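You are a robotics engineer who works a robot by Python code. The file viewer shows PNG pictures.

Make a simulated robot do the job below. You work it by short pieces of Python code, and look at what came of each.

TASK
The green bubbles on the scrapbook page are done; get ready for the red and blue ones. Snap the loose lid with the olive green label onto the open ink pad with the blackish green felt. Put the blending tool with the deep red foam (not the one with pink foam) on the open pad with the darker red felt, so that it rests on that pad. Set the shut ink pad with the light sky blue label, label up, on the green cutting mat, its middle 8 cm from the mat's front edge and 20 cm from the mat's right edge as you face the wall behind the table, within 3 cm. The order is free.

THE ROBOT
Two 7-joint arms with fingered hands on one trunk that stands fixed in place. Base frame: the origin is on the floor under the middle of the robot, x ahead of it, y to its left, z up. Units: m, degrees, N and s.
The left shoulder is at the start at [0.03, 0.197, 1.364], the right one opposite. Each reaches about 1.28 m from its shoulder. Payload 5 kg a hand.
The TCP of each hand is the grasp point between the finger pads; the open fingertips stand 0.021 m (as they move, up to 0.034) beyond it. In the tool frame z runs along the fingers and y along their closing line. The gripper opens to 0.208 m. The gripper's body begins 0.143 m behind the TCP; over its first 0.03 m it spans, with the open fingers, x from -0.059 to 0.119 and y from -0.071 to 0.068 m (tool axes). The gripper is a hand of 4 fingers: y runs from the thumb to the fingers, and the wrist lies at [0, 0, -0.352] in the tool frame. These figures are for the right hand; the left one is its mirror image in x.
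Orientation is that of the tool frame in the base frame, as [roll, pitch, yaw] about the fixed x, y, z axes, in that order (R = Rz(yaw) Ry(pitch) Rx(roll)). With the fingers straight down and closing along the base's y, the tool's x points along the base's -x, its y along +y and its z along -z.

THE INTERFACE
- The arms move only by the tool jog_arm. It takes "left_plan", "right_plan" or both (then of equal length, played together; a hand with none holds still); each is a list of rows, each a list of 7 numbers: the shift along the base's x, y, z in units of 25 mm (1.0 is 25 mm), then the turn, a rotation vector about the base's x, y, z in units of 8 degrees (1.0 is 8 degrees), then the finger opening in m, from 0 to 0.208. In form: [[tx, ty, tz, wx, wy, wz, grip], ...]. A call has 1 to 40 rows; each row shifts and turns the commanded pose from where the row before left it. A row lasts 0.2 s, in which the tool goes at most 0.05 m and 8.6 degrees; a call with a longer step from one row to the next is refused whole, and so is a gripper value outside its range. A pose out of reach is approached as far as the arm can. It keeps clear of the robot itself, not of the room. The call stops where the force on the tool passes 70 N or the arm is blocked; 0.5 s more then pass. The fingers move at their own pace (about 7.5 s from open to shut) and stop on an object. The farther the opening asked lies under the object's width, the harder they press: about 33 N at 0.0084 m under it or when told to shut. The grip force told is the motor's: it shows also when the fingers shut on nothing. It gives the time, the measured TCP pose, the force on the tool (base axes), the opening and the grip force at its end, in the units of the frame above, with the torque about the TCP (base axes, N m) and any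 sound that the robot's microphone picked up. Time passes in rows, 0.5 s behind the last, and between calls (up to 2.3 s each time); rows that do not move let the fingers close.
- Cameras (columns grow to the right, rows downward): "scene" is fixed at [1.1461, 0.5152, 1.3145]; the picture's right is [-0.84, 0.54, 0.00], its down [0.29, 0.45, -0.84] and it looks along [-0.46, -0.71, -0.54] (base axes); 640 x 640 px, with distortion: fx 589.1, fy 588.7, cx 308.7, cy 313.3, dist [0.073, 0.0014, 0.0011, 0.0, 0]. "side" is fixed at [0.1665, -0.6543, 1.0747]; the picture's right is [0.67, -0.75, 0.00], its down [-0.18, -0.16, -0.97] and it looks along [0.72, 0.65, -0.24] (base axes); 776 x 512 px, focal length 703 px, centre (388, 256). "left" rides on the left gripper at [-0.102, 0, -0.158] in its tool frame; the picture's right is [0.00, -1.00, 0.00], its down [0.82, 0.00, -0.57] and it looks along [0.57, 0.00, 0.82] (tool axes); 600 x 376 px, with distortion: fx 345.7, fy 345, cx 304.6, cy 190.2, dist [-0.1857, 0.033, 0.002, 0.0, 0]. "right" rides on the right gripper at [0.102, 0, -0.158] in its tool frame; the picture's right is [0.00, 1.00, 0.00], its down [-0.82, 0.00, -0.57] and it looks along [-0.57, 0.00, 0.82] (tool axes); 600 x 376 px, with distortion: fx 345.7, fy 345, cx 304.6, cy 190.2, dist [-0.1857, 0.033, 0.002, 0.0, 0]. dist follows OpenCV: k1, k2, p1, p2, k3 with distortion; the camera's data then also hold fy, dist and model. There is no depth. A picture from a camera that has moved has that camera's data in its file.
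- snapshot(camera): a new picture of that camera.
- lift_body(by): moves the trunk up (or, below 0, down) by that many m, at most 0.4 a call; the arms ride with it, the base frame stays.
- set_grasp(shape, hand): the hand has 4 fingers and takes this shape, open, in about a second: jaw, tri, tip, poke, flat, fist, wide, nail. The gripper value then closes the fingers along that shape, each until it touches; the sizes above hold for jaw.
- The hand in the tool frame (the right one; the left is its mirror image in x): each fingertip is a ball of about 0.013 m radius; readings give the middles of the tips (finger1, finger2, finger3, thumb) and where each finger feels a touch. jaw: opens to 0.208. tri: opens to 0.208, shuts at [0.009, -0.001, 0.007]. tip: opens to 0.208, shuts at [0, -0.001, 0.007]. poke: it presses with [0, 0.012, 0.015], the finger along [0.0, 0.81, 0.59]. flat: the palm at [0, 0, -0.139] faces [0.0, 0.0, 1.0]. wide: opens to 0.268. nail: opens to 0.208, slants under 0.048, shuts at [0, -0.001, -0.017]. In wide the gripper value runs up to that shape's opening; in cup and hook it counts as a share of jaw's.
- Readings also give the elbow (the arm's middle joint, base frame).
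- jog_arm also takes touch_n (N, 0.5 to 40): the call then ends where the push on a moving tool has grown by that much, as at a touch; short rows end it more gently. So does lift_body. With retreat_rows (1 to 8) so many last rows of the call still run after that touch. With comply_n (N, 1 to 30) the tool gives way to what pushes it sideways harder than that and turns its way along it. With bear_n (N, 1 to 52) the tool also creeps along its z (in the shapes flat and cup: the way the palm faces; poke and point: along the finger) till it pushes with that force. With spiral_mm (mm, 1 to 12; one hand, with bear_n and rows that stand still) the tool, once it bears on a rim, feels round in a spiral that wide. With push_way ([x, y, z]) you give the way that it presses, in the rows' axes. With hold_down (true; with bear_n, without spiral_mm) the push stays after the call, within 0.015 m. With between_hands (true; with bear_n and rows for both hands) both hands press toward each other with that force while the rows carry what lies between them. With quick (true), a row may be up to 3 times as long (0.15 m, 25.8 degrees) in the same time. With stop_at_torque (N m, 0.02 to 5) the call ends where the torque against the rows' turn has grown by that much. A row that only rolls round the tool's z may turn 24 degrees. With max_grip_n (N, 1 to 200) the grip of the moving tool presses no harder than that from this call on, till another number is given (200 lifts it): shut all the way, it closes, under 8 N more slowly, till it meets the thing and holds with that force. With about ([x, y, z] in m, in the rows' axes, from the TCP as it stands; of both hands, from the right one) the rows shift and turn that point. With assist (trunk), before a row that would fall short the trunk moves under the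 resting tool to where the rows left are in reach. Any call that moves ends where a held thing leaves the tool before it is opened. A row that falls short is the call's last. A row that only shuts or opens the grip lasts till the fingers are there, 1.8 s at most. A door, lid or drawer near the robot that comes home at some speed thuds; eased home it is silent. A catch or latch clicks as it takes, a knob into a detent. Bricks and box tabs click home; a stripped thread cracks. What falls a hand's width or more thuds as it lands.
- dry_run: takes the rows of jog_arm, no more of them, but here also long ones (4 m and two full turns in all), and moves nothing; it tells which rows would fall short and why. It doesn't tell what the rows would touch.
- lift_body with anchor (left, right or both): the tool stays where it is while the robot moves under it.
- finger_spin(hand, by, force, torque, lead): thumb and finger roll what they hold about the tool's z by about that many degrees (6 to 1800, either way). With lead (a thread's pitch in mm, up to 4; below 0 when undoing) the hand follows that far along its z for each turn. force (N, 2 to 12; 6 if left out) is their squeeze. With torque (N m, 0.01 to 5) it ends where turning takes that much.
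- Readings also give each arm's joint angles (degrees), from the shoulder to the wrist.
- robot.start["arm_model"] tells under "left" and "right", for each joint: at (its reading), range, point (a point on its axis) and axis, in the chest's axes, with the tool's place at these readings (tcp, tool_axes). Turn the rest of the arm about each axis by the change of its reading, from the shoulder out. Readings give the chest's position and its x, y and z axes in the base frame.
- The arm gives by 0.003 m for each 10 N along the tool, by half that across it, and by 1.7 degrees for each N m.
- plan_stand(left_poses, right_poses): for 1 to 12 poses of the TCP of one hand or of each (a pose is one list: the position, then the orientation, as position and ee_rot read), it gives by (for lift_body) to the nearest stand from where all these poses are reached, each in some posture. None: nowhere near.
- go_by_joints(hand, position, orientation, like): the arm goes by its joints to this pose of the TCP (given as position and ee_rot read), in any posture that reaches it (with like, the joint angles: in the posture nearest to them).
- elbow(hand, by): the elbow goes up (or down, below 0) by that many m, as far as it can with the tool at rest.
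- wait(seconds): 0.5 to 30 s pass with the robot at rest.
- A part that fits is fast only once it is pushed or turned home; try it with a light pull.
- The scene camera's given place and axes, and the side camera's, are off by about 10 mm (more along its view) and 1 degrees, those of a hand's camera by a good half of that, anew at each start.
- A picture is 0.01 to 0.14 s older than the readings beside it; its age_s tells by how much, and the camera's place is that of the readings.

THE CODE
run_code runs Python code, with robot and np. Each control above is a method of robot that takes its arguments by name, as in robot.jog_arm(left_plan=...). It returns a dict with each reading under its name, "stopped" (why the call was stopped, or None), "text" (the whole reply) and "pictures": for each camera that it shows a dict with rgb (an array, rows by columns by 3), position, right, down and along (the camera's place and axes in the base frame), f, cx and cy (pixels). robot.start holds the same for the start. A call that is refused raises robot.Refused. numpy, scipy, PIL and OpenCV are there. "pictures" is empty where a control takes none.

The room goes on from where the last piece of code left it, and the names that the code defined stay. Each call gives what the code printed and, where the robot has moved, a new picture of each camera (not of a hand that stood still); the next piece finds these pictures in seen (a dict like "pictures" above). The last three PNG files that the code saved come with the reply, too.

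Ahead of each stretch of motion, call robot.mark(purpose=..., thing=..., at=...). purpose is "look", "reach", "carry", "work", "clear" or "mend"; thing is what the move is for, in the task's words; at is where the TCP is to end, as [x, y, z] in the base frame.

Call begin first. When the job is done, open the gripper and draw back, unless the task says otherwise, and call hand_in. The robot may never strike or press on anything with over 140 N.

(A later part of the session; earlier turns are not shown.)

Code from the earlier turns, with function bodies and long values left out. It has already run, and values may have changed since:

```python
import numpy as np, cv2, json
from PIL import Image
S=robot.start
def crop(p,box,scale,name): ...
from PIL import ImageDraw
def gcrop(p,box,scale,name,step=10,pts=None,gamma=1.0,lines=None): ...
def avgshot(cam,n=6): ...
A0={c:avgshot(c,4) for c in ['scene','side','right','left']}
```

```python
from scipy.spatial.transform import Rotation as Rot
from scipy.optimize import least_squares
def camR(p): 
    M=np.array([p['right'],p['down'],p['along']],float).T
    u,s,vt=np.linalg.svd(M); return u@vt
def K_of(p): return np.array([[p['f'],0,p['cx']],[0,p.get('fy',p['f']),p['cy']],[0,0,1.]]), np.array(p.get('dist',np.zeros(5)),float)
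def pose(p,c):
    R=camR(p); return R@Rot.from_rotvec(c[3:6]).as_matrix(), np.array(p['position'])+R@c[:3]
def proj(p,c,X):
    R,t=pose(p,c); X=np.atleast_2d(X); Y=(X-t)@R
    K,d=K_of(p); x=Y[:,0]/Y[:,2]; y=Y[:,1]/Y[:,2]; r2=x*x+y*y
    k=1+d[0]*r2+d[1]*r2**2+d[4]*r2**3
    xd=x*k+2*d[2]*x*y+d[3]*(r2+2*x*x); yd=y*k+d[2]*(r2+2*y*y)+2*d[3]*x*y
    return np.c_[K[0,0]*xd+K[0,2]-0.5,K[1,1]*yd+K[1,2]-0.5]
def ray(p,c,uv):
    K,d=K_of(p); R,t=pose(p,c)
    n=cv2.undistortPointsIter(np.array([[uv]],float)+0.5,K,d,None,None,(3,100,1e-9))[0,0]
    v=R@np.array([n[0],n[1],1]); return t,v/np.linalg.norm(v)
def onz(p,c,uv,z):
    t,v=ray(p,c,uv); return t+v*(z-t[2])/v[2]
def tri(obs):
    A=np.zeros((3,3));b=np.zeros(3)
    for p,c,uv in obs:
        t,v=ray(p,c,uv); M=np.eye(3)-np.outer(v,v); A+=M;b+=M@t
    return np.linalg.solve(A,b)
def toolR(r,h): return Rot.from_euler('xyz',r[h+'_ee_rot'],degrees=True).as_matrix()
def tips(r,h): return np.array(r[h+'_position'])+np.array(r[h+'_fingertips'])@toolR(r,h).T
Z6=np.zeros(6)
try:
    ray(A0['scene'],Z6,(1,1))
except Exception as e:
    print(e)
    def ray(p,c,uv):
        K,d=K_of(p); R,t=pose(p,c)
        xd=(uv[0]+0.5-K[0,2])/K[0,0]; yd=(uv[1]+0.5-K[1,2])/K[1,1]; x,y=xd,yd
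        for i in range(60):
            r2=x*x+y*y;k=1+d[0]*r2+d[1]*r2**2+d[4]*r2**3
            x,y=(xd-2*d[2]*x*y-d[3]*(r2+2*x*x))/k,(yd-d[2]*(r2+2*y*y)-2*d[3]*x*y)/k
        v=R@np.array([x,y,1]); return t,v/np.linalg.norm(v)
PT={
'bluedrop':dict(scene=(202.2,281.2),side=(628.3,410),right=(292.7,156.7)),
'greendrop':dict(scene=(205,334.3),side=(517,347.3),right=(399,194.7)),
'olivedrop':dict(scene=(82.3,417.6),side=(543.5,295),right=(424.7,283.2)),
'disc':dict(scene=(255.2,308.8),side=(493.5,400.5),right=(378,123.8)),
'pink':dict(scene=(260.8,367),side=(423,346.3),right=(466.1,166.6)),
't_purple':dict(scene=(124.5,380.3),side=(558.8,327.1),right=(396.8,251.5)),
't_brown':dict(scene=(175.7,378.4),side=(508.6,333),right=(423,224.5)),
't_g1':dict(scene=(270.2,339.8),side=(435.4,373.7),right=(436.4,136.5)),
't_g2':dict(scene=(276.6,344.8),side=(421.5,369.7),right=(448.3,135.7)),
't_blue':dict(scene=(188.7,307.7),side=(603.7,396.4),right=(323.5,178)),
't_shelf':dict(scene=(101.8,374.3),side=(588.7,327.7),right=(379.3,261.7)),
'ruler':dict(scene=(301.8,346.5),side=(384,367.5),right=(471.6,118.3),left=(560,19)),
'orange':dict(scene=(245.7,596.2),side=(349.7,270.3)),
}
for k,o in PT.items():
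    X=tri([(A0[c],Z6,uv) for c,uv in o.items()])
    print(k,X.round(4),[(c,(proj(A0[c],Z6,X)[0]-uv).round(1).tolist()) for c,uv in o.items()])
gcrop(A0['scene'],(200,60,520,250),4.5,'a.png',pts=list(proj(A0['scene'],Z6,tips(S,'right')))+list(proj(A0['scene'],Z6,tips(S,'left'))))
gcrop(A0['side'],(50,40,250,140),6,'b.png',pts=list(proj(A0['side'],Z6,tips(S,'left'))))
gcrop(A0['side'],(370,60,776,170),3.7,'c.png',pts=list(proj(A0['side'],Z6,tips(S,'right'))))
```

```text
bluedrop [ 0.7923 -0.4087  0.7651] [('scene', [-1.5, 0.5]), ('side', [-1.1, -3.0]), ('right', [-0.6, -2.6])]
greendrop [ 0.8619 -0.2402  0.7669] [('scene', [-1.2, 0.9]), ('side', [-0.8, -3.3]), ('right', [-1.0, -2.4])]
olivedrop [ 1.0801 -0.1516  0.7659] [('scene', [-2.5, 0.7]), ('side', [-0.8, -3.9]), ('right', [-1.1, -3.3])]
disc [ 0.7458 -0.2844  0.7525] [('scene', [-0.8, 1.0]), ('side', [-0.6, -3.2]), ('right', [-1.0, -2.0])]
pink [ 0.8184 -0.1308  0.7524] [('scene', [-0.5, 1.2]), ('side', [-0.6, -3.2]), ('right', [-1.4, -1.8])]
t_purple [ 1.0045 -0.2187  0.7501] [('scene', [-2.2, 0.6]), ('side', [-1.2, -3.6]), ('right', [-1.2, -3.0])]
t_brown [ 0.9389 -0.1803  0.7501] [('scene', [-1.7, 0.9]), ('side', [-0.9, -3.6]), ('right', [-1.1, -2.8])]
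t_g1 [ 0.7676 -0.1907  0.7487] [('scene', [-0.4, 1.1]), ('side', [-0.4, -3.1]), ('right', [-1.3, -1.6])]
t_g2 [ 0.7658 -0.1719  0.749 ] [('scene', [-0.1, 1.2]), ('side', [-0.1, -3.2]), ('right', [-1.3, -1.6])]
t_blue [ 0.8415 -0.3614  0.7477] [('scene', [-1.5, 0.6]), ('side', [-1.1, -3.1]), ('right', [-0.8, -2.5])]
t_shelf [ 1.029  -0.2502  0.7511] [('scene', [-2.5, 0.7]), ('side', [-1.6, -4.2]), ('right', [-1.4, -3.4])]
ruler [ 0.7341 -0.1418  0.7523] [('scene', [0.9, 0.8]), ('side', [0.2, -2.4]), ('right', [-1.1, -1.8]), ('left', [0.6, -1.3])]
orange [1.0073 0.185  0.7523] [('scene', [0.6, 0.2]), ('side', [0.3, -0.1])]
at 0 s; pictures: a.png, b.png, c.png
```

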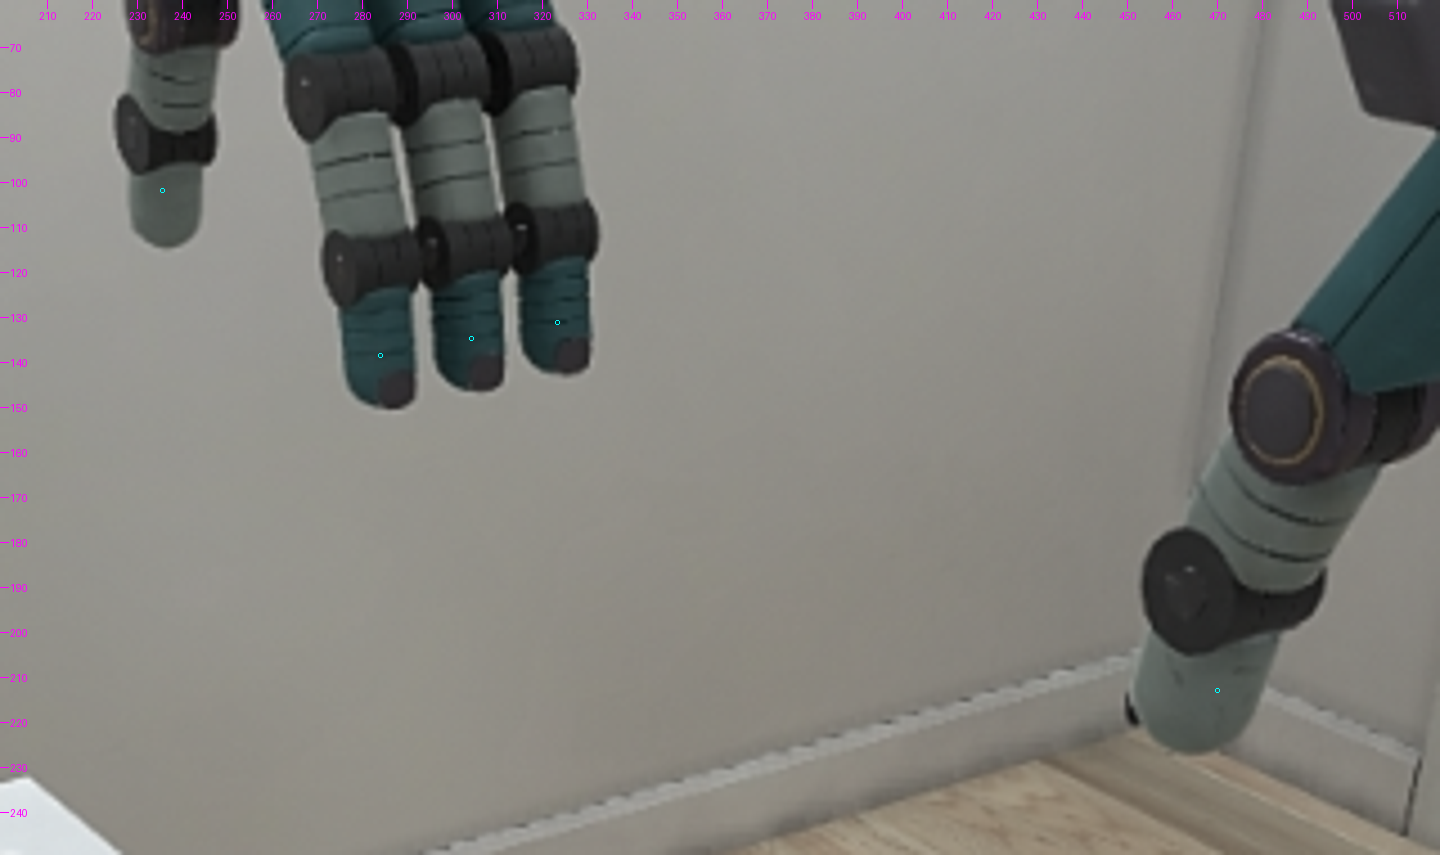

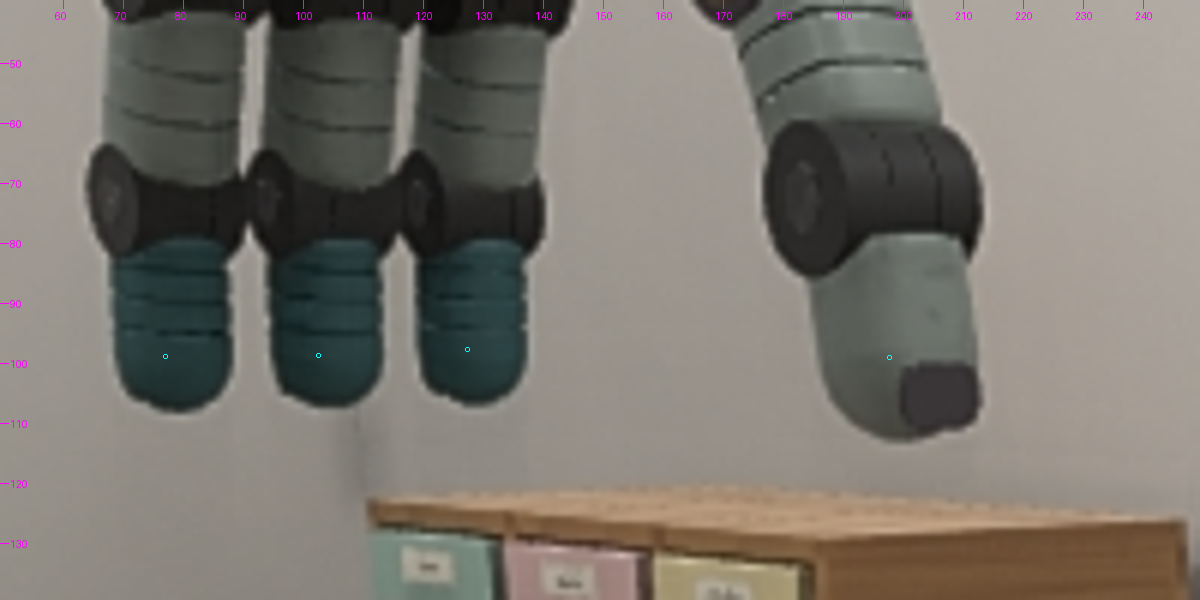

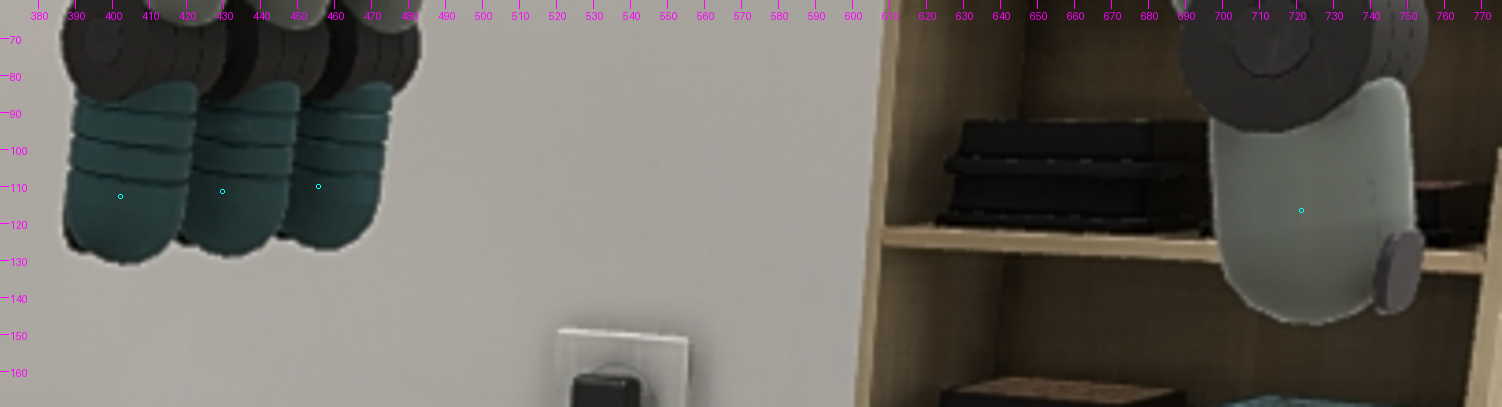

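```python
tr=tips(S,'right'); tl=tips(S,'left')
print(proj(A0['scene'],Z6,tr),proj(A0['side'],Z6,tr),proj(A0['side'],Z6,tl))
KN=[('scene',tr[2],(283.8,142.2)),('scene',tr[1],(303.4,138.3)),('scene',tr[0],(322.9,134.6)),('scene',tr[3],(236.4,106.3)),('scene',tl[3],(465.3,213.3)),
('side',tl[2],(78.6,98.2)),('side',tl[1],(104,97.7)),('side',tl[0],(128.2,97.7)),('side',tl[3],(199.4,99.8)),
('side',tr[0],(403.3,114.5)),('side',tr[1],(431.5,113)),('side',tr[2],(457.3,111.8)),('side',tr[3],(724.7,120))]
VIEWS={c:(c,A0[c]) for c in A0}
CN=['scene','side','right','left']
def BA(verbose=True):
    names=list(PT)
    x0=np.r_[np.zeros(24),0.75,np.concatenate([tri([(VIEWS[v][1],Z6,uv) for v,uv in PT[k].items()]) for k in names])]
    def res(x):
        C={c:x[6*i:6*i+6] for i,c in enumerate(CN)}; r=[]
        for c in CN:
            s=np.array([.005,.005,.009,.009,.009,.009])*(1 if c in('scene','side') else .55)
            r+=list(C[c]/s)
        for i,k in enumerate(names):
            X=x[25+3*i:28+3*i]
            for v,uv in PT[k].items():
                c,p=VIEWS[v]; r+=list((proj(p,C[c],X)[0]-uv)/0.4)
            if k.startswith('t_'): r.append((X[2]-x[24])/0.0003)
        for c,X,uv in KN:
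            r+=list((proj(A0[c],C[c],X)[0]-uv)/1.2)
        return np.array(r)
    s=least_squares(res,x0,x_scale=0.01)
    x=s.x; C={c:x[6*i:6*i+6] for i,c in enumerate(CN)}
    XX={k:x[25+3*i:28+3*i] for i,k in enumerate(names)}
    if verbose:
        print('cost',s.cost,'table',x[24])
        for c in CN: print(c,(C[c][:3]*1000).round(1),np.degrees(C[c][3:]).round(2))
        for k in names: print(k,XX[k].round(4),[(v,(proj(VIEWS[v][1],C[VIEWS[v][0]],XX[k])[0]-uv).round(1).tolist()) for v,uv in PT[k].items()])
        print([(proj(A0[c],C[c],X)[0]-uv).round(1).tolist() for c,X,uv in KN])
    return C,XX,x[24]
C,XX,ZT=BA()
```

```text
[[323.33230507 131.20835399]
 [304.30740365 134.76554616]
 [284.05195703 138.57044114]
 [235.58720763 101.80801893]] [[402.11482611 112.553014  ]
 [429.72360379 111.21544539]
 [455.44774852 109.81779892]
 [721.32980536 116.49097078]] [[127.45696     97.73595954]
 [102.52075792  98.67289289]
 [ 77.07594742  98.91038072]
 [197.78071911  99.05316044]]
cost 11.812640001411648 table 0.7492952517610467
scene [  0.9   4.5 -14.9] [ 0.3   0.02 -0.05]
side [ 0.3 -1.   2.6] [ 0.07 -0.08 -0.35]
right [-1.3 -0.7  3. ] [ 0.46 -0.08 -0.02]
left [ 0.5  0.1 -1.1] [0.   0.06 0.03]
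bluedrop [ 0.7903 -0.4096  0.7674] [('scene', [-0.0, 0.0]), ('side', [-0.0, -0.0]), ('right', [-0.0, -0.0])]
greendrop [ 0.8602 -0.2416  0.7672] [('scene', [0.1, 0.0]), ('side', [0.1, 0.0]), ('right', [0.1, 0.1])]
olivedrop [ 1.0812 -0.1514  0.7638] [('scene', [0.1, 0.1]), ('side', [0.3, -0.1]), ('right', [0.3, -0.2])]
disc [ 0.7435 -0.2862  0.754 ] [('scene', [-0.2, 0.2]), ('side', [-0.1, -0.2]), ('right', [-0.2, -0.2])]
pink [ 0.8166 -0.1323  0.7519] [('scene', [-0.1, -0.1]), ('side', [-0.2, 0.1]), ('right', [-0.1, 0.1])]
t_purple [ 1.0045 -0.2192  0.7492] [('scene', [-0.1, -0.2]), ('side', [-0.1, 0.0]), ('right', [0.1, 0.1])]
t_brown [ 0.9381 -0.1812  0.7492] [('scene', [-0.1, -0.1]), ('side', [0.0, -0.1]), ('right', [0.1, -0.1])]
t_g1 [ 0.7654 -0.1926  0.7492] [('scene', [-0.0, -0.1]), ('side', [-0.1, -0.1]), ('right', [-0.1, 0.1])]
t_g2 [ 0.7636 -0.1737  0.7493] [('scene', [0.2, 0.0]), ('side', [0.0, -0.1]), ('right', [-0.1, 0.0])]
t_blue [ 0.8396 -0.3625  0.7493] [('scene', [0.1, -0.1]), ('side', [-0.1, 0.1]), ('right', [-0.0, 0.2])]
t_shelf [ 1.0293 -0.2508  0.7495] [('scene', [-0.2, 0.4]), ('side', [-0.2, 0.0]), ('right', [-0.4, -0.4])]
ruler [ 0.7327 -0.1433  0.7525] [('scene', [0.4, -0.1]), ('side', [0.4, 0.3]), ('right', [0.3, 0.2]), ('left', [0.0, 0.0])]
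orange [1.0116 0.1919 0.7524] [('scene', [-0.0, -0.0]), ('side', [-0.1, 0.0])]
[[0.0, -0.3], [0.3, -0.1], [-0.5, 0.1], [-0.2, -0.5], [-0.1, 1.3], [-0.4, 0.2], [-0.3, 0.6], [0.5, -0.2], [-0.4, -0.5], [0.4, -0.3], [-0.1, -0.0], [-0.0, -0.1], [0.1, 0.2]]
at 0 s; pictures: none, as the robot has not moved
```

```python
def ortho(p,c,z,xr,yr,res=0.0005,gamma=1.0):
    xs=np.arange(xr[1],xr[0],-res); ys=np.arange(yr[1],yr[0],-res)
    Yg,Xg=np.meshgrid(ys,xs)
    uv=proj(p,c,np.c_[Xg.ravel(),Yg.ravel(),np.full(Xg.size,z)]).reshape(*Xg.shape,2).astype(np.float32)
    a=p['rgb']
    if gamma!=1.0: a=(255*(a/255.)**gamma).astype(np.uint8)
    return cv2.remap(a,uv[...,0],uv[...,1],cv2.INTER_CUBIC)
def oimg(p,c,z,xr,yr,res=0.0005,step=0.02,gamma=1.0,polys=None):
    im=Image.fromarray(ortho(p,c,z,xr,yr,res,gamma)); d=ImageDraw.Draw(im)
    for x in np.arange(np.ceil(xr[0]/step)*step,xr[1],step):
        v=(xr[1]-x)/res; d.line([(0,v),(8,v)],fill=(255,0,255)); d.text((10,v-5),'%.2f'%x,fill=(255,0,255))
        for y in np.arange(np.ceil(yr[0]/step)*step,yr[1],step):
            u=(yr[1]-y)/res; d.ellipse([u-1,v-1,u+1,v+1],fill=(255,0,255))
    for y in np.arange(np.ceil(yr[0]/step)*step,yr[1],step):
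        u=(yr[1]-y)/res; d.line([(u,0),(u,8)],fill=(255,0,255)); d.text((u-12,10),'%.2f'%y,fill=(255,0,255))
    for P in polys or []:
        d.line([((yr[1]-q[1])/res,(xr[1]-q[0])/res) for q in P],fill=(0,255,255))
    return im
def hcat(ims,name):
    W=sum(i.width for i in ims); H=max(i.height for i in ims); o=Image.new('RGB',(W,H)); x=0
    for i in ims: o.paste(i,(x,0)); x+=i.width
    o.save(name)
oimg(A0['scene'],C['scene'],0.7523,(0.65,1.25),(-0.5,0.4),0.0006,0.05).save('a.png')
hcat([oimg(A0[c],C[c],0.7638,(1.0,1.13),(-0.22,-0.09),0.00025,0.01,0.7) for c in ['scene','side','right']],'b.png')
hcat([oimg(A0[c],C[c],0.7674,(0.7,0.83),(-0.5,-0.37),0.00025,0.01,0.7) for c in ['scene','side','right']],'c.png')
```

```text
at 0 s; pictures: a.png, b.png, c.png
```

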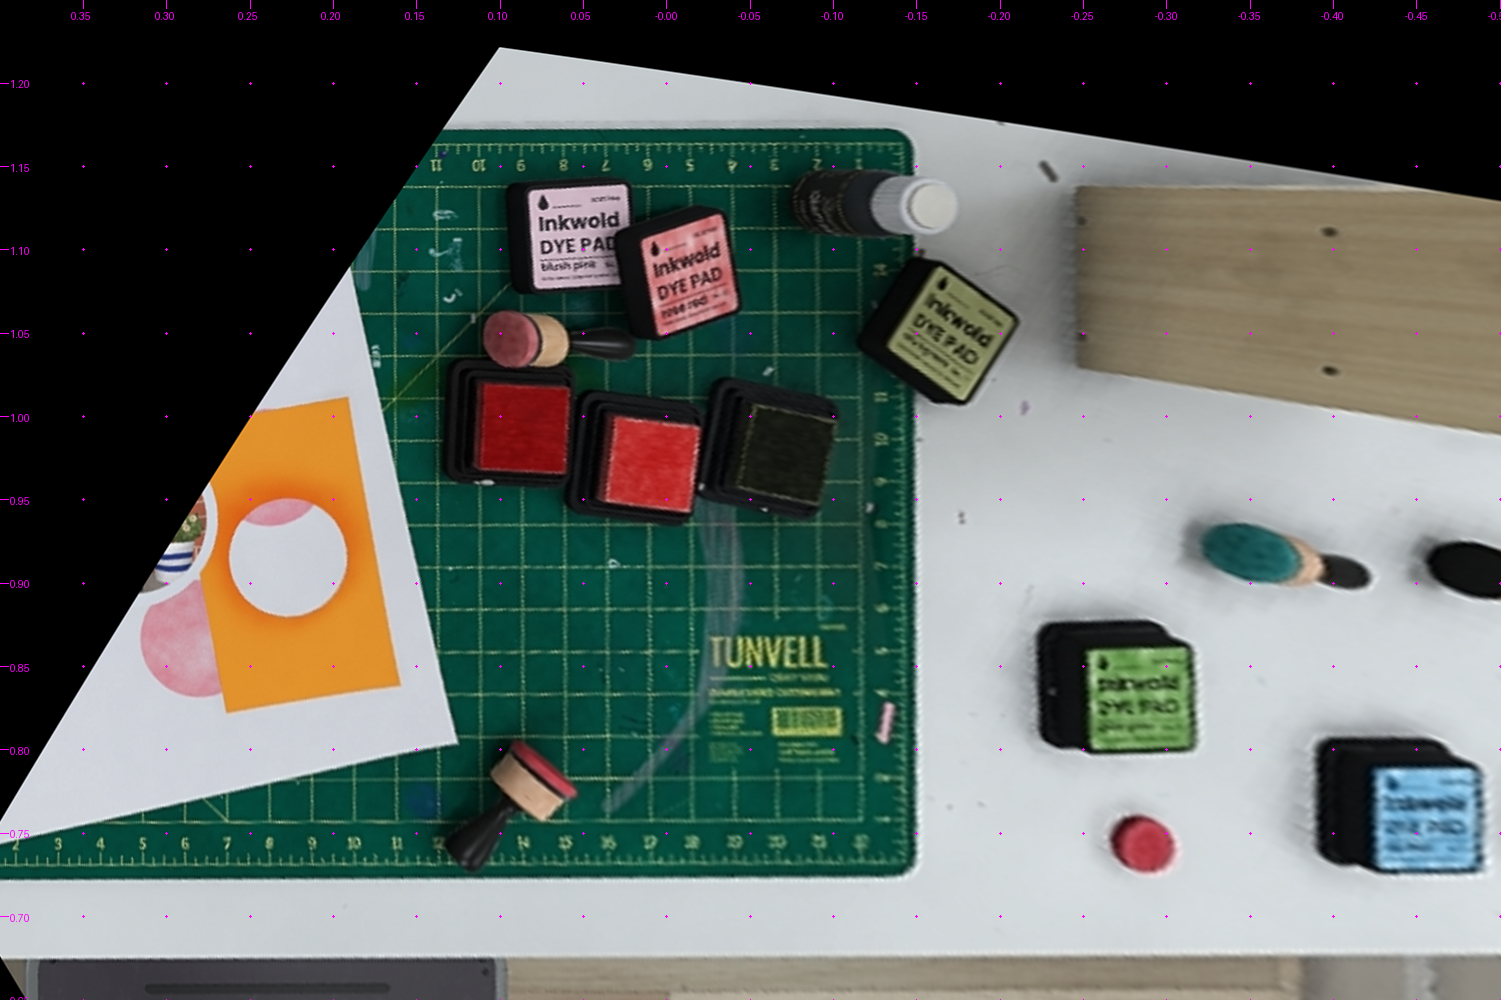

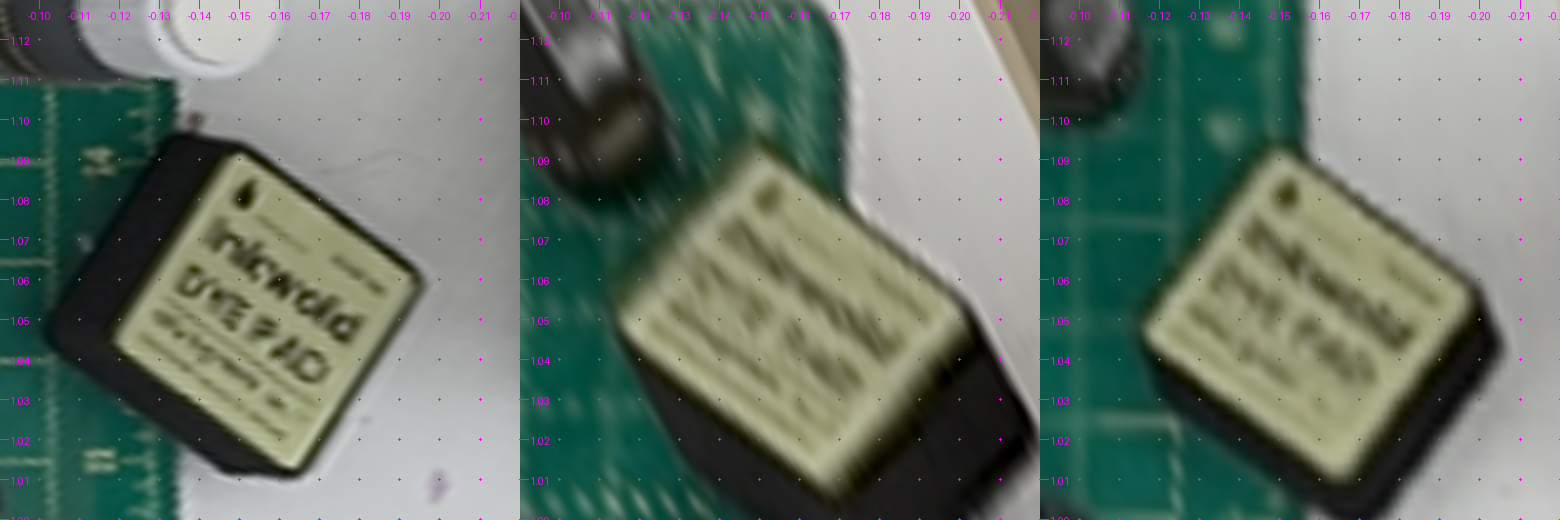

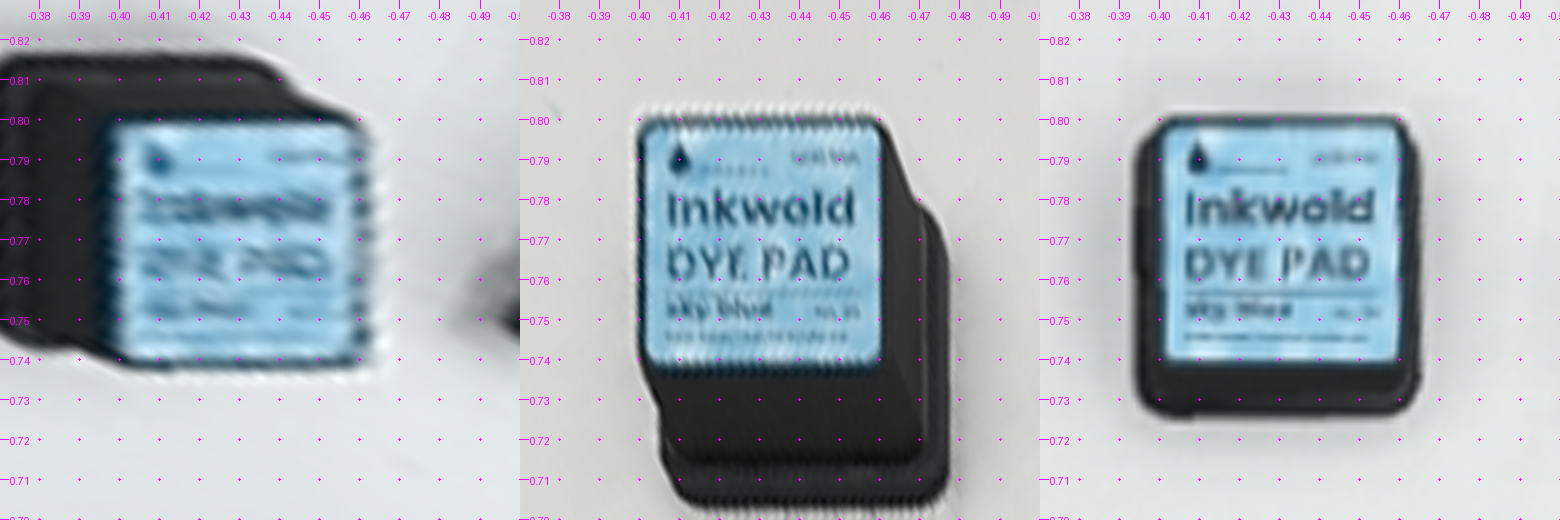

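```python
gcrop(A0['scene'],(135,400,275,570),7,'a.png',gamma=0.55)
gcrop(A0['side'],(345,250,495,325),10,'b.png',gamma=0.55)
hcat([oimg(A0[c],C[c],0.767,(0.92,1.07),(-0.12,0.15),0.00035,0.01,0.6) for c in ['scene','side']],'c.png')
```

```text
at 0 s; pictures: a.png, b.png, c.png
```

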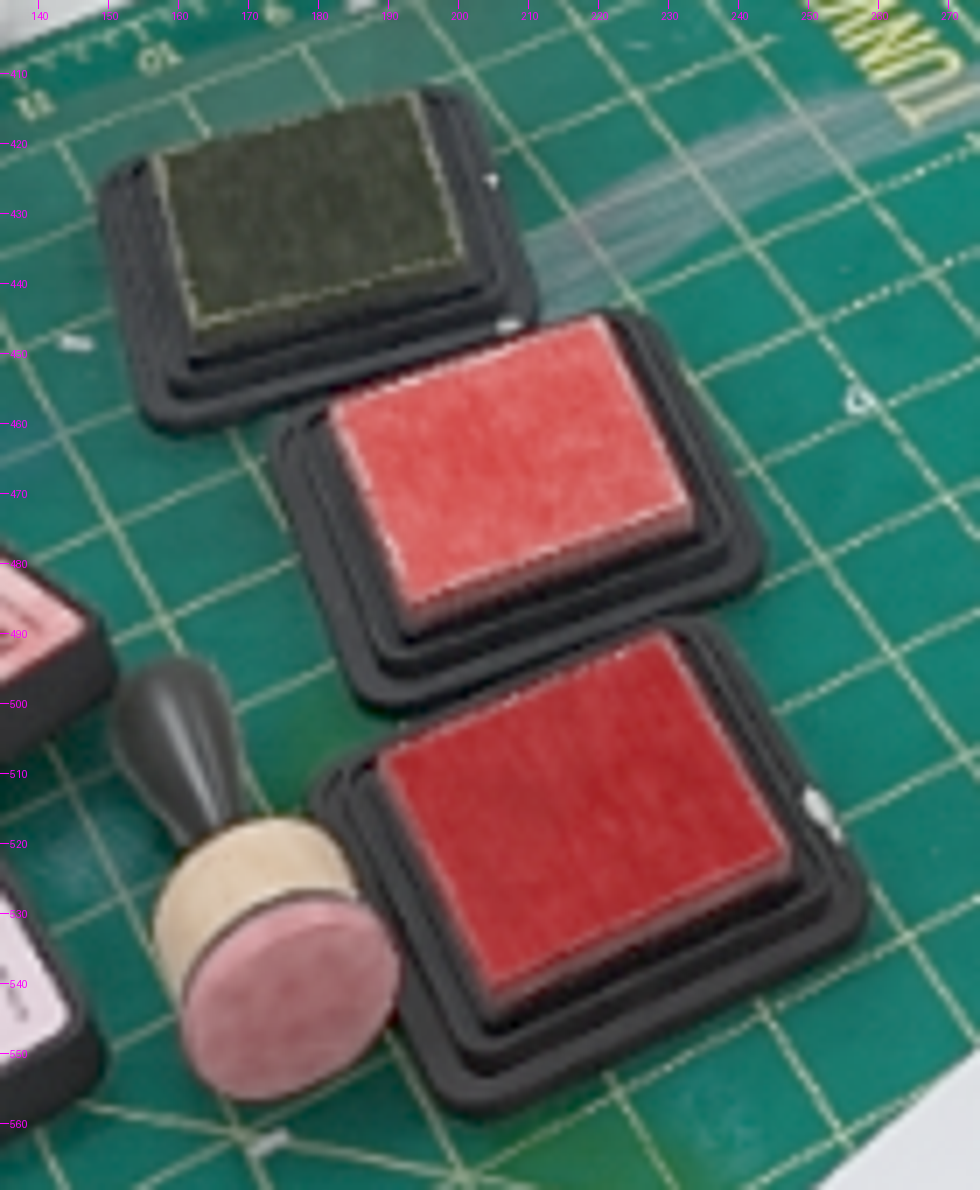

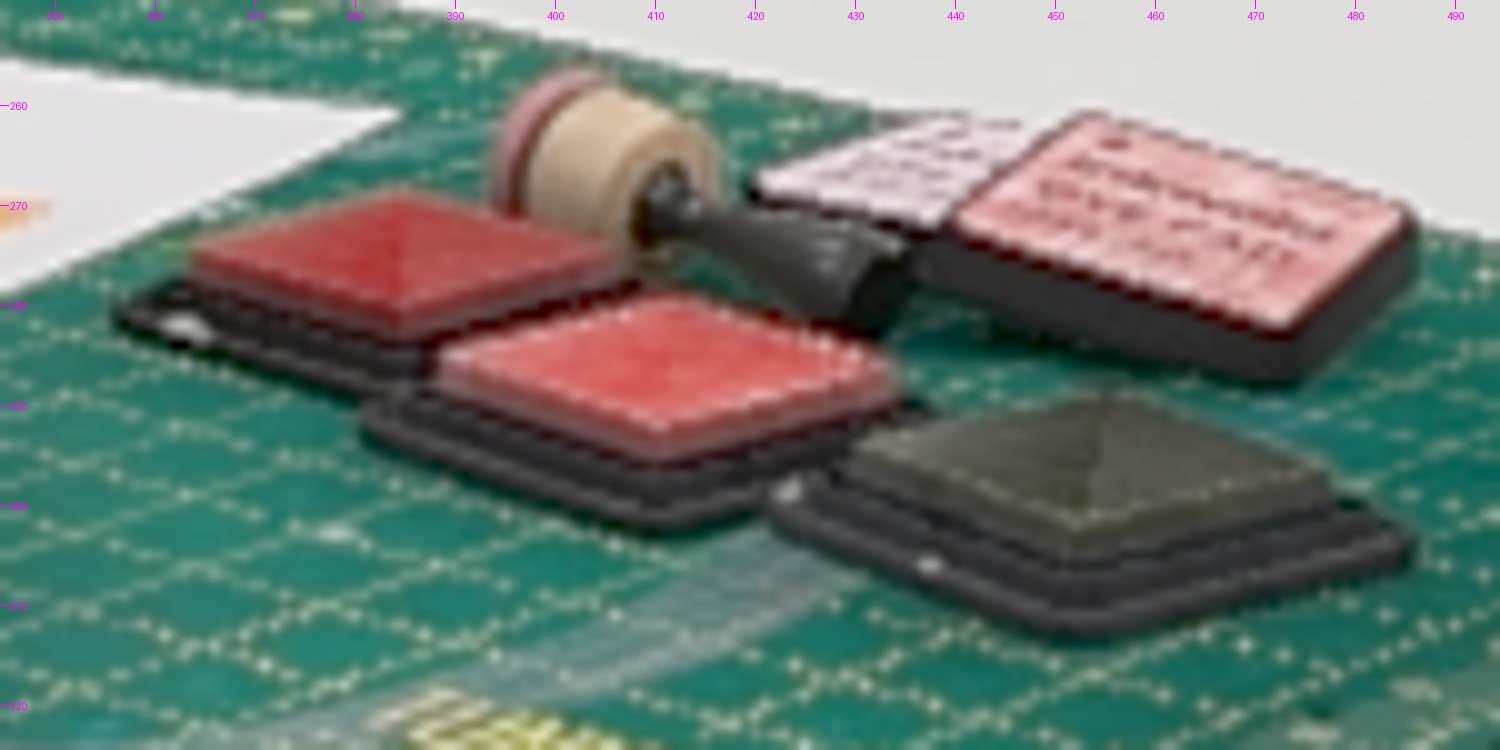

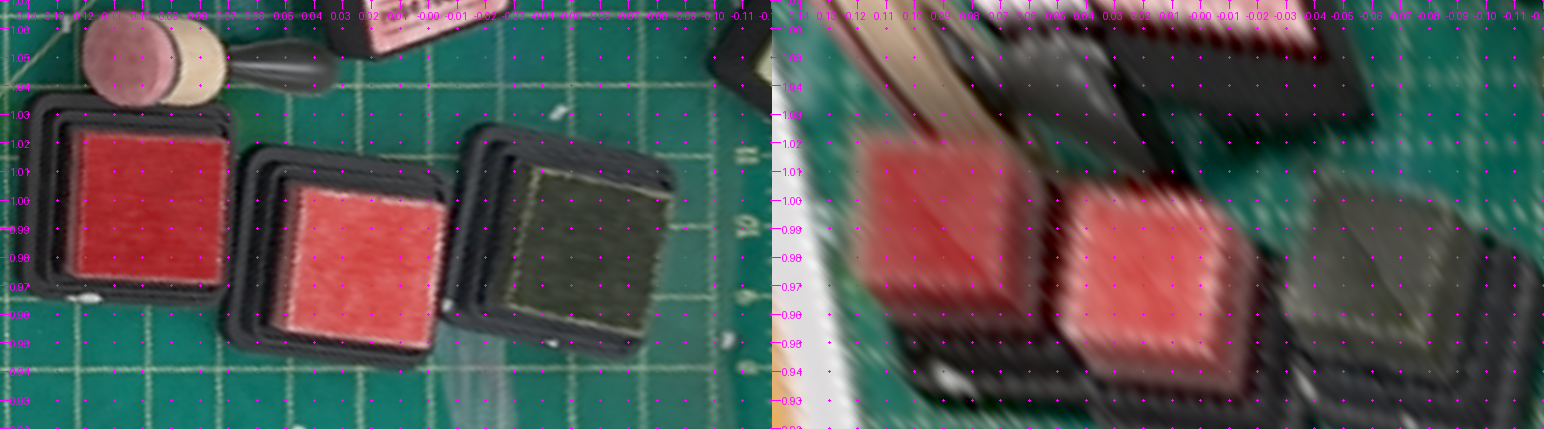

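```python
from scipy.ndimage import map_coordinates
def sqpts(a,b,n=9,fr=0.75):
    P=[];N=[]
    for s in np.linspace(-fr,fr,n):
        P+=[(a,s*b,0),(-a,s*b,0),(s*a,b,0),(s*a,-b,0)]; N+=[(1,0,0),(-1,0,0),(0,1,0),(0,-1,0)]
    return np.array(P),np.array(N,float)
def Rq(q): return Rot.from_euler('xyz',q[3:6],degrees=True).as_matrix()
def edge_obs(p,c,chan,W,N,rng=2.5,minG=3):
    uv=proj(p,c,W); 
    out=[]
    for w,n,u in zip(W,N[0],uv):
        pass
    T=np.cross(N[1],N[0])
    tu=proj(p,c,W+T*1e-3)-uv; nu=proj(p,c,W+N[0]*1e-3)-uv
    nn=np.c_[tu[:,1],-tu[:,0]]; nn/=np.linalg.norm(nn,axis=1)[:,None]; nn*=np.sign((nn*nu).sum(1))[:,None]
    s=np.arange(-rng,rng+.01,0.1)
    for i in range(len(W)):
        f=lambda ss:map_coordinates(chan,[uv[i,1]+nn[i,1]*ss,uv[i,0]+nn[i,0]*ss],order=1)
        g=f(s-0.6)-f(s+0.6)
        j=g.argmax()
        if g[j]<minG or j in(0,len(s)-1): continue
        m=(g>0.6*g[j])&(abs(s-s[j])<1.2); w=(g-0.6*g[j])*m
        out.append((i,uv[i]+nn[i]*(w*s).sum()/w.sum(),nn[i]))
    return out
def fitsq(views,q0,free,rng=2.5,it=3,minG=3,n=9,verbose=True):
    # q: x y z roll pitch yaw a b ; views: (pic,corr,chan[,maskfn])
    q=np.array(q0,float)
    for k in range(it):
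        P,N=sqpts(q[6],q[7],n); R=Rq(q); O=[]
        for v in views:
            o=edge_obs(v[0],v[1],v[2],P@R.T+q[:3],(N@R.T,R[:,2]),rng if k==0 else min(rng,2),minG)
            if len(v)>3: o=[e for e in o if v[3](P[e[0]],N[e[0]])]
            O.append(o)
        def res(x):
            qq=q.copy(); qq[free]=x; P,_=sqpts(qq[6],qq[7],n); W=P@Rq(qq).T+qq[:3]; r=[]
            for v,o in zip(views,O):
                uv=proj(v[0],v[1],W); r+=[(uv[i]-u)@nn for i,u,nn in o]
            return np.array(r)
        s=least_squares(res,q[free],loss='soft_l1',f_scale=0.3,x_scale=np.array([.001]*3+[1]*3+[.001]*2)[free]); q[free]=s.x
    if verbose: print('n',[len(o) for o in O],'rms %.2f'%np.sqrt(np.mean(s.fun**2)),q.round(4).tolist())
    return q
def gray(p): return p['rgb'].astype(float).mean(2)
def redc(p): a=p['rgb'].astype(float); return a[...,0]
def outline(q,a=None,dz=0,r=0.003):
    a_,b_=(q[6],q[7]) if a is None else (a,a); P=[]
    for k,(sx,sy) in enumerate([(1,1),(-1,1),(-1,-1),(1,-1)]):
        for t in np.radians(np.linspace(0,90,5)+90*k): P.append((sx*(a_-r)+r*np.cos(t),sy*(b_-r)+r*np.sin(t),dz))
    P.append(P[0]); return np.array(P)@Rq(q).T+q[:3]
V=[(A0[c],C[c],gray(A0[c])) for c in['scene','side','right']]
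qblue=fitsq(V,[0.769,-0.4305,0.7674,0,0,0,0.029,0.029],[0,1,2,3,4,5,6,7])
qlid=fitsq(V,[1.052,-0.157,0.7638,2,0,-36,0.029,0.029],[0,1,2,3,4,5,6,7])
V2=[(A0[c],C[c],redc(A0[c])) for c in['scene','side']]
qred=fitsq(V2,[0.9765,0.021,0.7662,0,0,-6.5,0.025,0.025],[0,1,2,5,6,7],rng=1.5)
for nm,cs in dict(green=[(156.6,421.7),(193.6,412.6),(200.6,436.2),(162.3,446)],red=[(181.6,457.6),(220.3,444.6),(232.8,470.8),(193,485.2)],dark=[(188.8,508.2),(229.4,489.7),(247.2,520.7),(205,541.3)]).items():
    W=np.array([onz(A0['scene'],C['scene'],u,0.7662) for u in cs]); d=np.roll(W,-1,0)-W
    print(nm,W.mean(0).round(4),np.linalg.norm(d,axis=1).round(4),(np.degrees(np.arctan2(d[:,1],d[:,0]))%90-90).round(1),W.round(4).tolist())
gcrop(A0['side'],(580,395,700,475),10,'a.png',gamma=0.55,lines=[proj(A0['side'],C['side'],o) for o in[outline(qblue),outline(qblue,0.0315,0,0.005),outline(qblue,0.0325,-0.013,0.005),outline(qblue,0.0375,-0.018,0.008)]])
gcrop(A0['scene'],(340,415,420,465),14,'b.png',step=5,gamma=0.6)
gcrop(A0['side'],(235,280,315,325),14,'c.png',step=5,gamma=0.6)
```

```text
n [36, 36, 36] rms 0.16 [0.7695, -0.4303, 0.7669, 0.245, -0.0481, 0.2299, 0.029, 0.0291]
n [36, 36, 36] rms 0.12 [1.052, -0.1568, 0.7632, 2.6692, 1.4292, -34.4142, 0.0291, 0.0294]
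n [36, 36] rms 0.23 [0.9762, 0.0215, 0.7665, 0.0, 0.0, -6.8698, 0.0255, 0.0254]
green [ 0.9819 -0.057   0.7662] [0.0499 0.0486 0.0493 0.0483] [-12.  -12.6 -12.4 -11.8] [[1.0012, -0.0859, 0.7662], [0.9523, -0.0755, 0.7662], [0.9629, -0.028, 0.7662], [1.0111, -0.0386, 0.7662]]
red [0.976  0.0212 0.7662] [0.0506 0.0489 0.0499 0.0492] [-6.9 -7.3 -6.6 -6.5] [[0.9981, -0.0062, 0.7662], [0.9479, -0.0002, 0.7662], [0.9541, 0.0484, 0.7662], [1.0037, 0.0426, 0.7662]]
dark [0.9969 0.0968 0.7662] [0.0505 0.0503 0.0503 0.0501] [-1.6 -2.9 -1.7 -2.7] [[1.0209, 0.071, 0.7662], [0.9705, 0.0724, 0.7662], [0.9731, 0.1226, 0.7662], [1.0233, 0.1211, 0.7662]]
at 0 s; pictures: a.png, b.png, c.png
```

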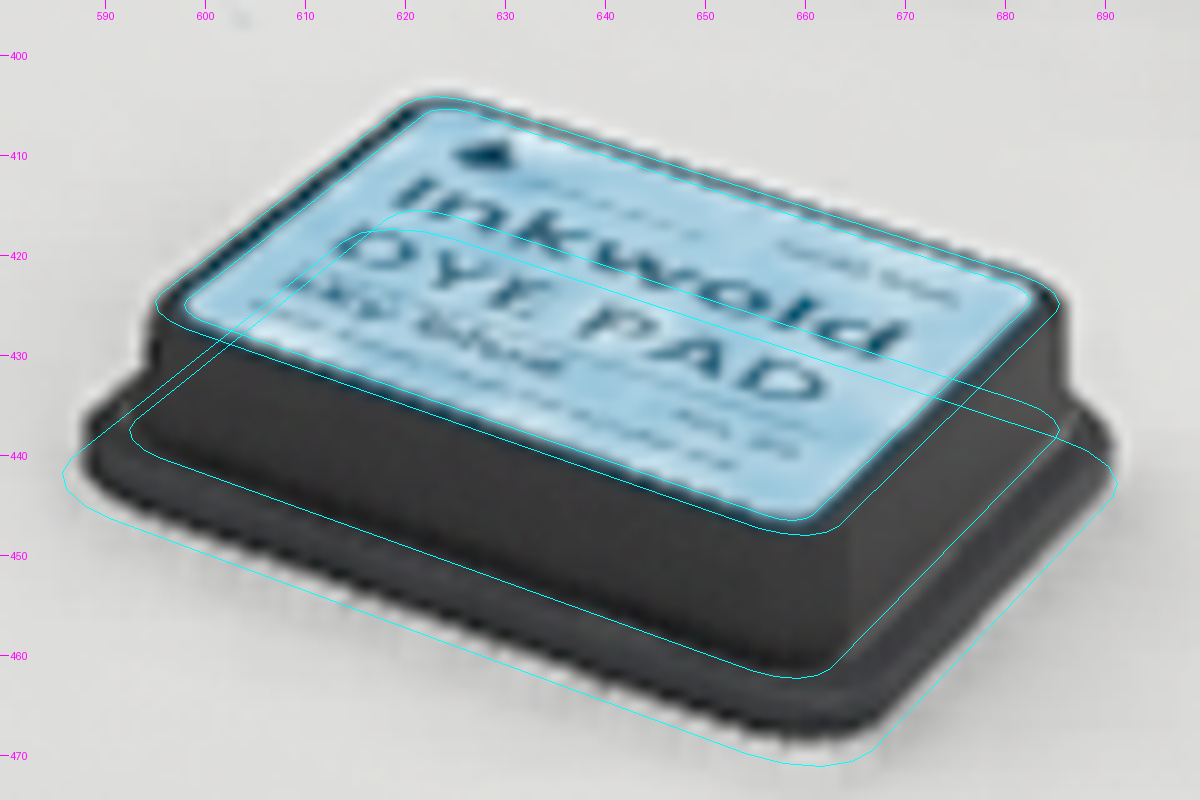

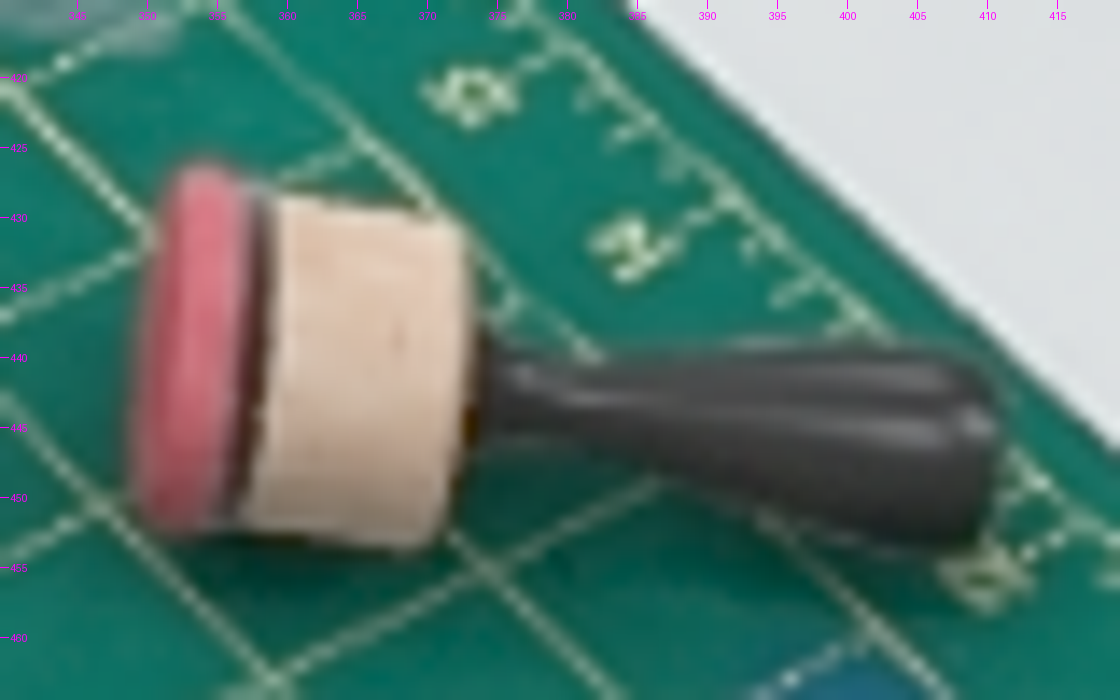

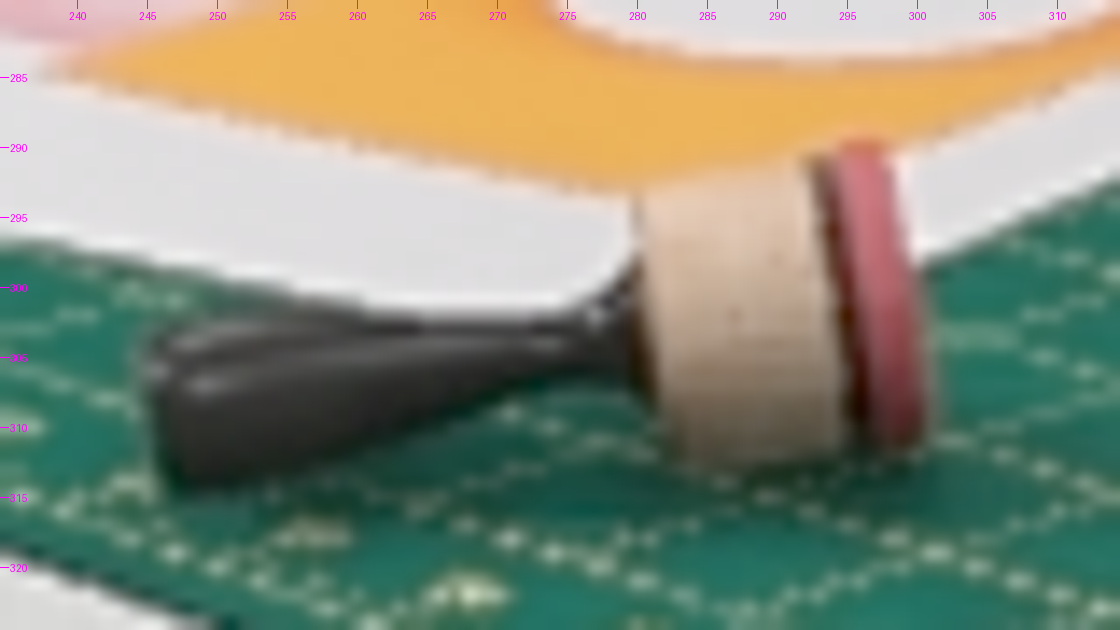

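```python
def T2(a,b): return tri([(A0['scene'],C['scene'],a),(A0['side'],C['side'],b)])
Fo=T2((350.8,439.2),(299.2,300.3)); He=T2((410,446.8),(245,308.7)); Ne=T2((379,443),(274,304)); Wo=T2((365.5,441),(287.5,302))
ax=(Fo-He); Lt=np.linalg.norm(ax); ax/=Lt
print(Fo,He,Ne,Wo,Lt,np.degrees(np.arctan2(ax[1],ax[0])),np.degrees(np.arcsin(ax[2])))
d=(Fo-pose(A0['scene'],C['scene'])[1])@pose(A0['scene'],C['scene'])[0][:,2]; print('mm/px',d/589*1000)
print('shelf top corner',T2((42.5,132),(611,47)))
print('bottle top',T2((48,434),(526.5,255.5)))
AM=S['arm_model']
def fk(h,q,r=None):
    r=r or S; m=AM[h]; R=np.eye(3); t=np.zeros(3); pts=[]
    for i in range(7):
        pts.append(R@np.array(m['point'][i])+t)
        Ri=Rot.from_rotvec(np.array(m['axis'][i])*np.radians(q[i]-m['at'][i])).as_matrix(); p=np.array(m['point'][i])
        t=t+R@(p-Ri@p); R=R@Ri
    Rc=np.array(r['chest axes']).T; pc=np.array(r['chest position'])
    return Rc@(R@np.array(m['tcp'])+t)+pc, Rc@R@np.array(m['tool_axes']).T, np.array(pts)@Rc.T+pc
p,R,pts=fk('left',S['left_joint angles']); print(p,pts,np.linalg.norm(pts[3]-pts[1]),np.linalg.norm(pts[5]-pts[3]))
R0=np.diag([-1.,1,-1])
def Rh(yaw,tilt,roll=0): return Rot.from_euler('z',yaw,degrees=True).as_matrix()@Rot.from_euler('y',-tilt,degrees=True).as_matrix()@R0@Rot.from_euler('z',roll,degrees=True).as_matrix()
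def eul(R): return Rot.from_matrix(R).as_euler('xyz',degrees=True).tolist()
for tilt in [0,20,25,30,35,40,45]:
    R=Rh(-34.4,tilt); p=np.array([1.056,-0.16,0.77]); w=p-0.352*R[:,2]
    r=robot.plan_stand(left_poses=[list(p)+eul(R)])
    print(tilt,w.round(3),np.linalg.norm((w-pts[1])[:2]).round(3),r['text'])
```

```text
[0.8022994  0.08526523 0.76882923] [0.74062063 0.13097337 0.76084866] [0.77351681 0.1073135  0.76523392] [0.78803436 0.09609025 0.76722454] 0.07718285797543832 -36.54094369530316 5.934890285175723
mm/px 1.3062272698955257
shelf top corner [ 1.02932361 -0.25131628  1.11761513]
bottle top [ 1.12821981 -0.09113854  0.8066511 ]
[0.65795422 0.21413209 1.06293892] [[0.02986534 0.13581081 1.19619489]
 [0.02984638 0.19689391 1.36344053]
 [0.11259239 0.21950589 1.47843962]
 [0.34103963 0.26809675 1.72240131]
 [0.46450358 0.254602   1.64243254]
 [0.6566302  0.21435865 1.41514826]
 [0.65689647 0.21427325 1.34514639]] 0.48037894245223856 0.44372246803159354
0 [ 1.056 -0.16   1.122] 1.086 by: None
20 [ 0.957 -0.092  1.101] 0.971 by: None
25 [ 0.933 -0.076  1.089] 0.944 by: None
30 [ 0.911 -0.061  1.075] 0.918 by: None
35 [ 0.889 -0.046  1.058] 0.893 by: None
40 [ 0.869 -0.032  1.04 ] 0.87 by: None
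45 [ 0.851 -0.019  1.019] 0.849 by: -0.2
at 0 s; pictures: scene, side
```

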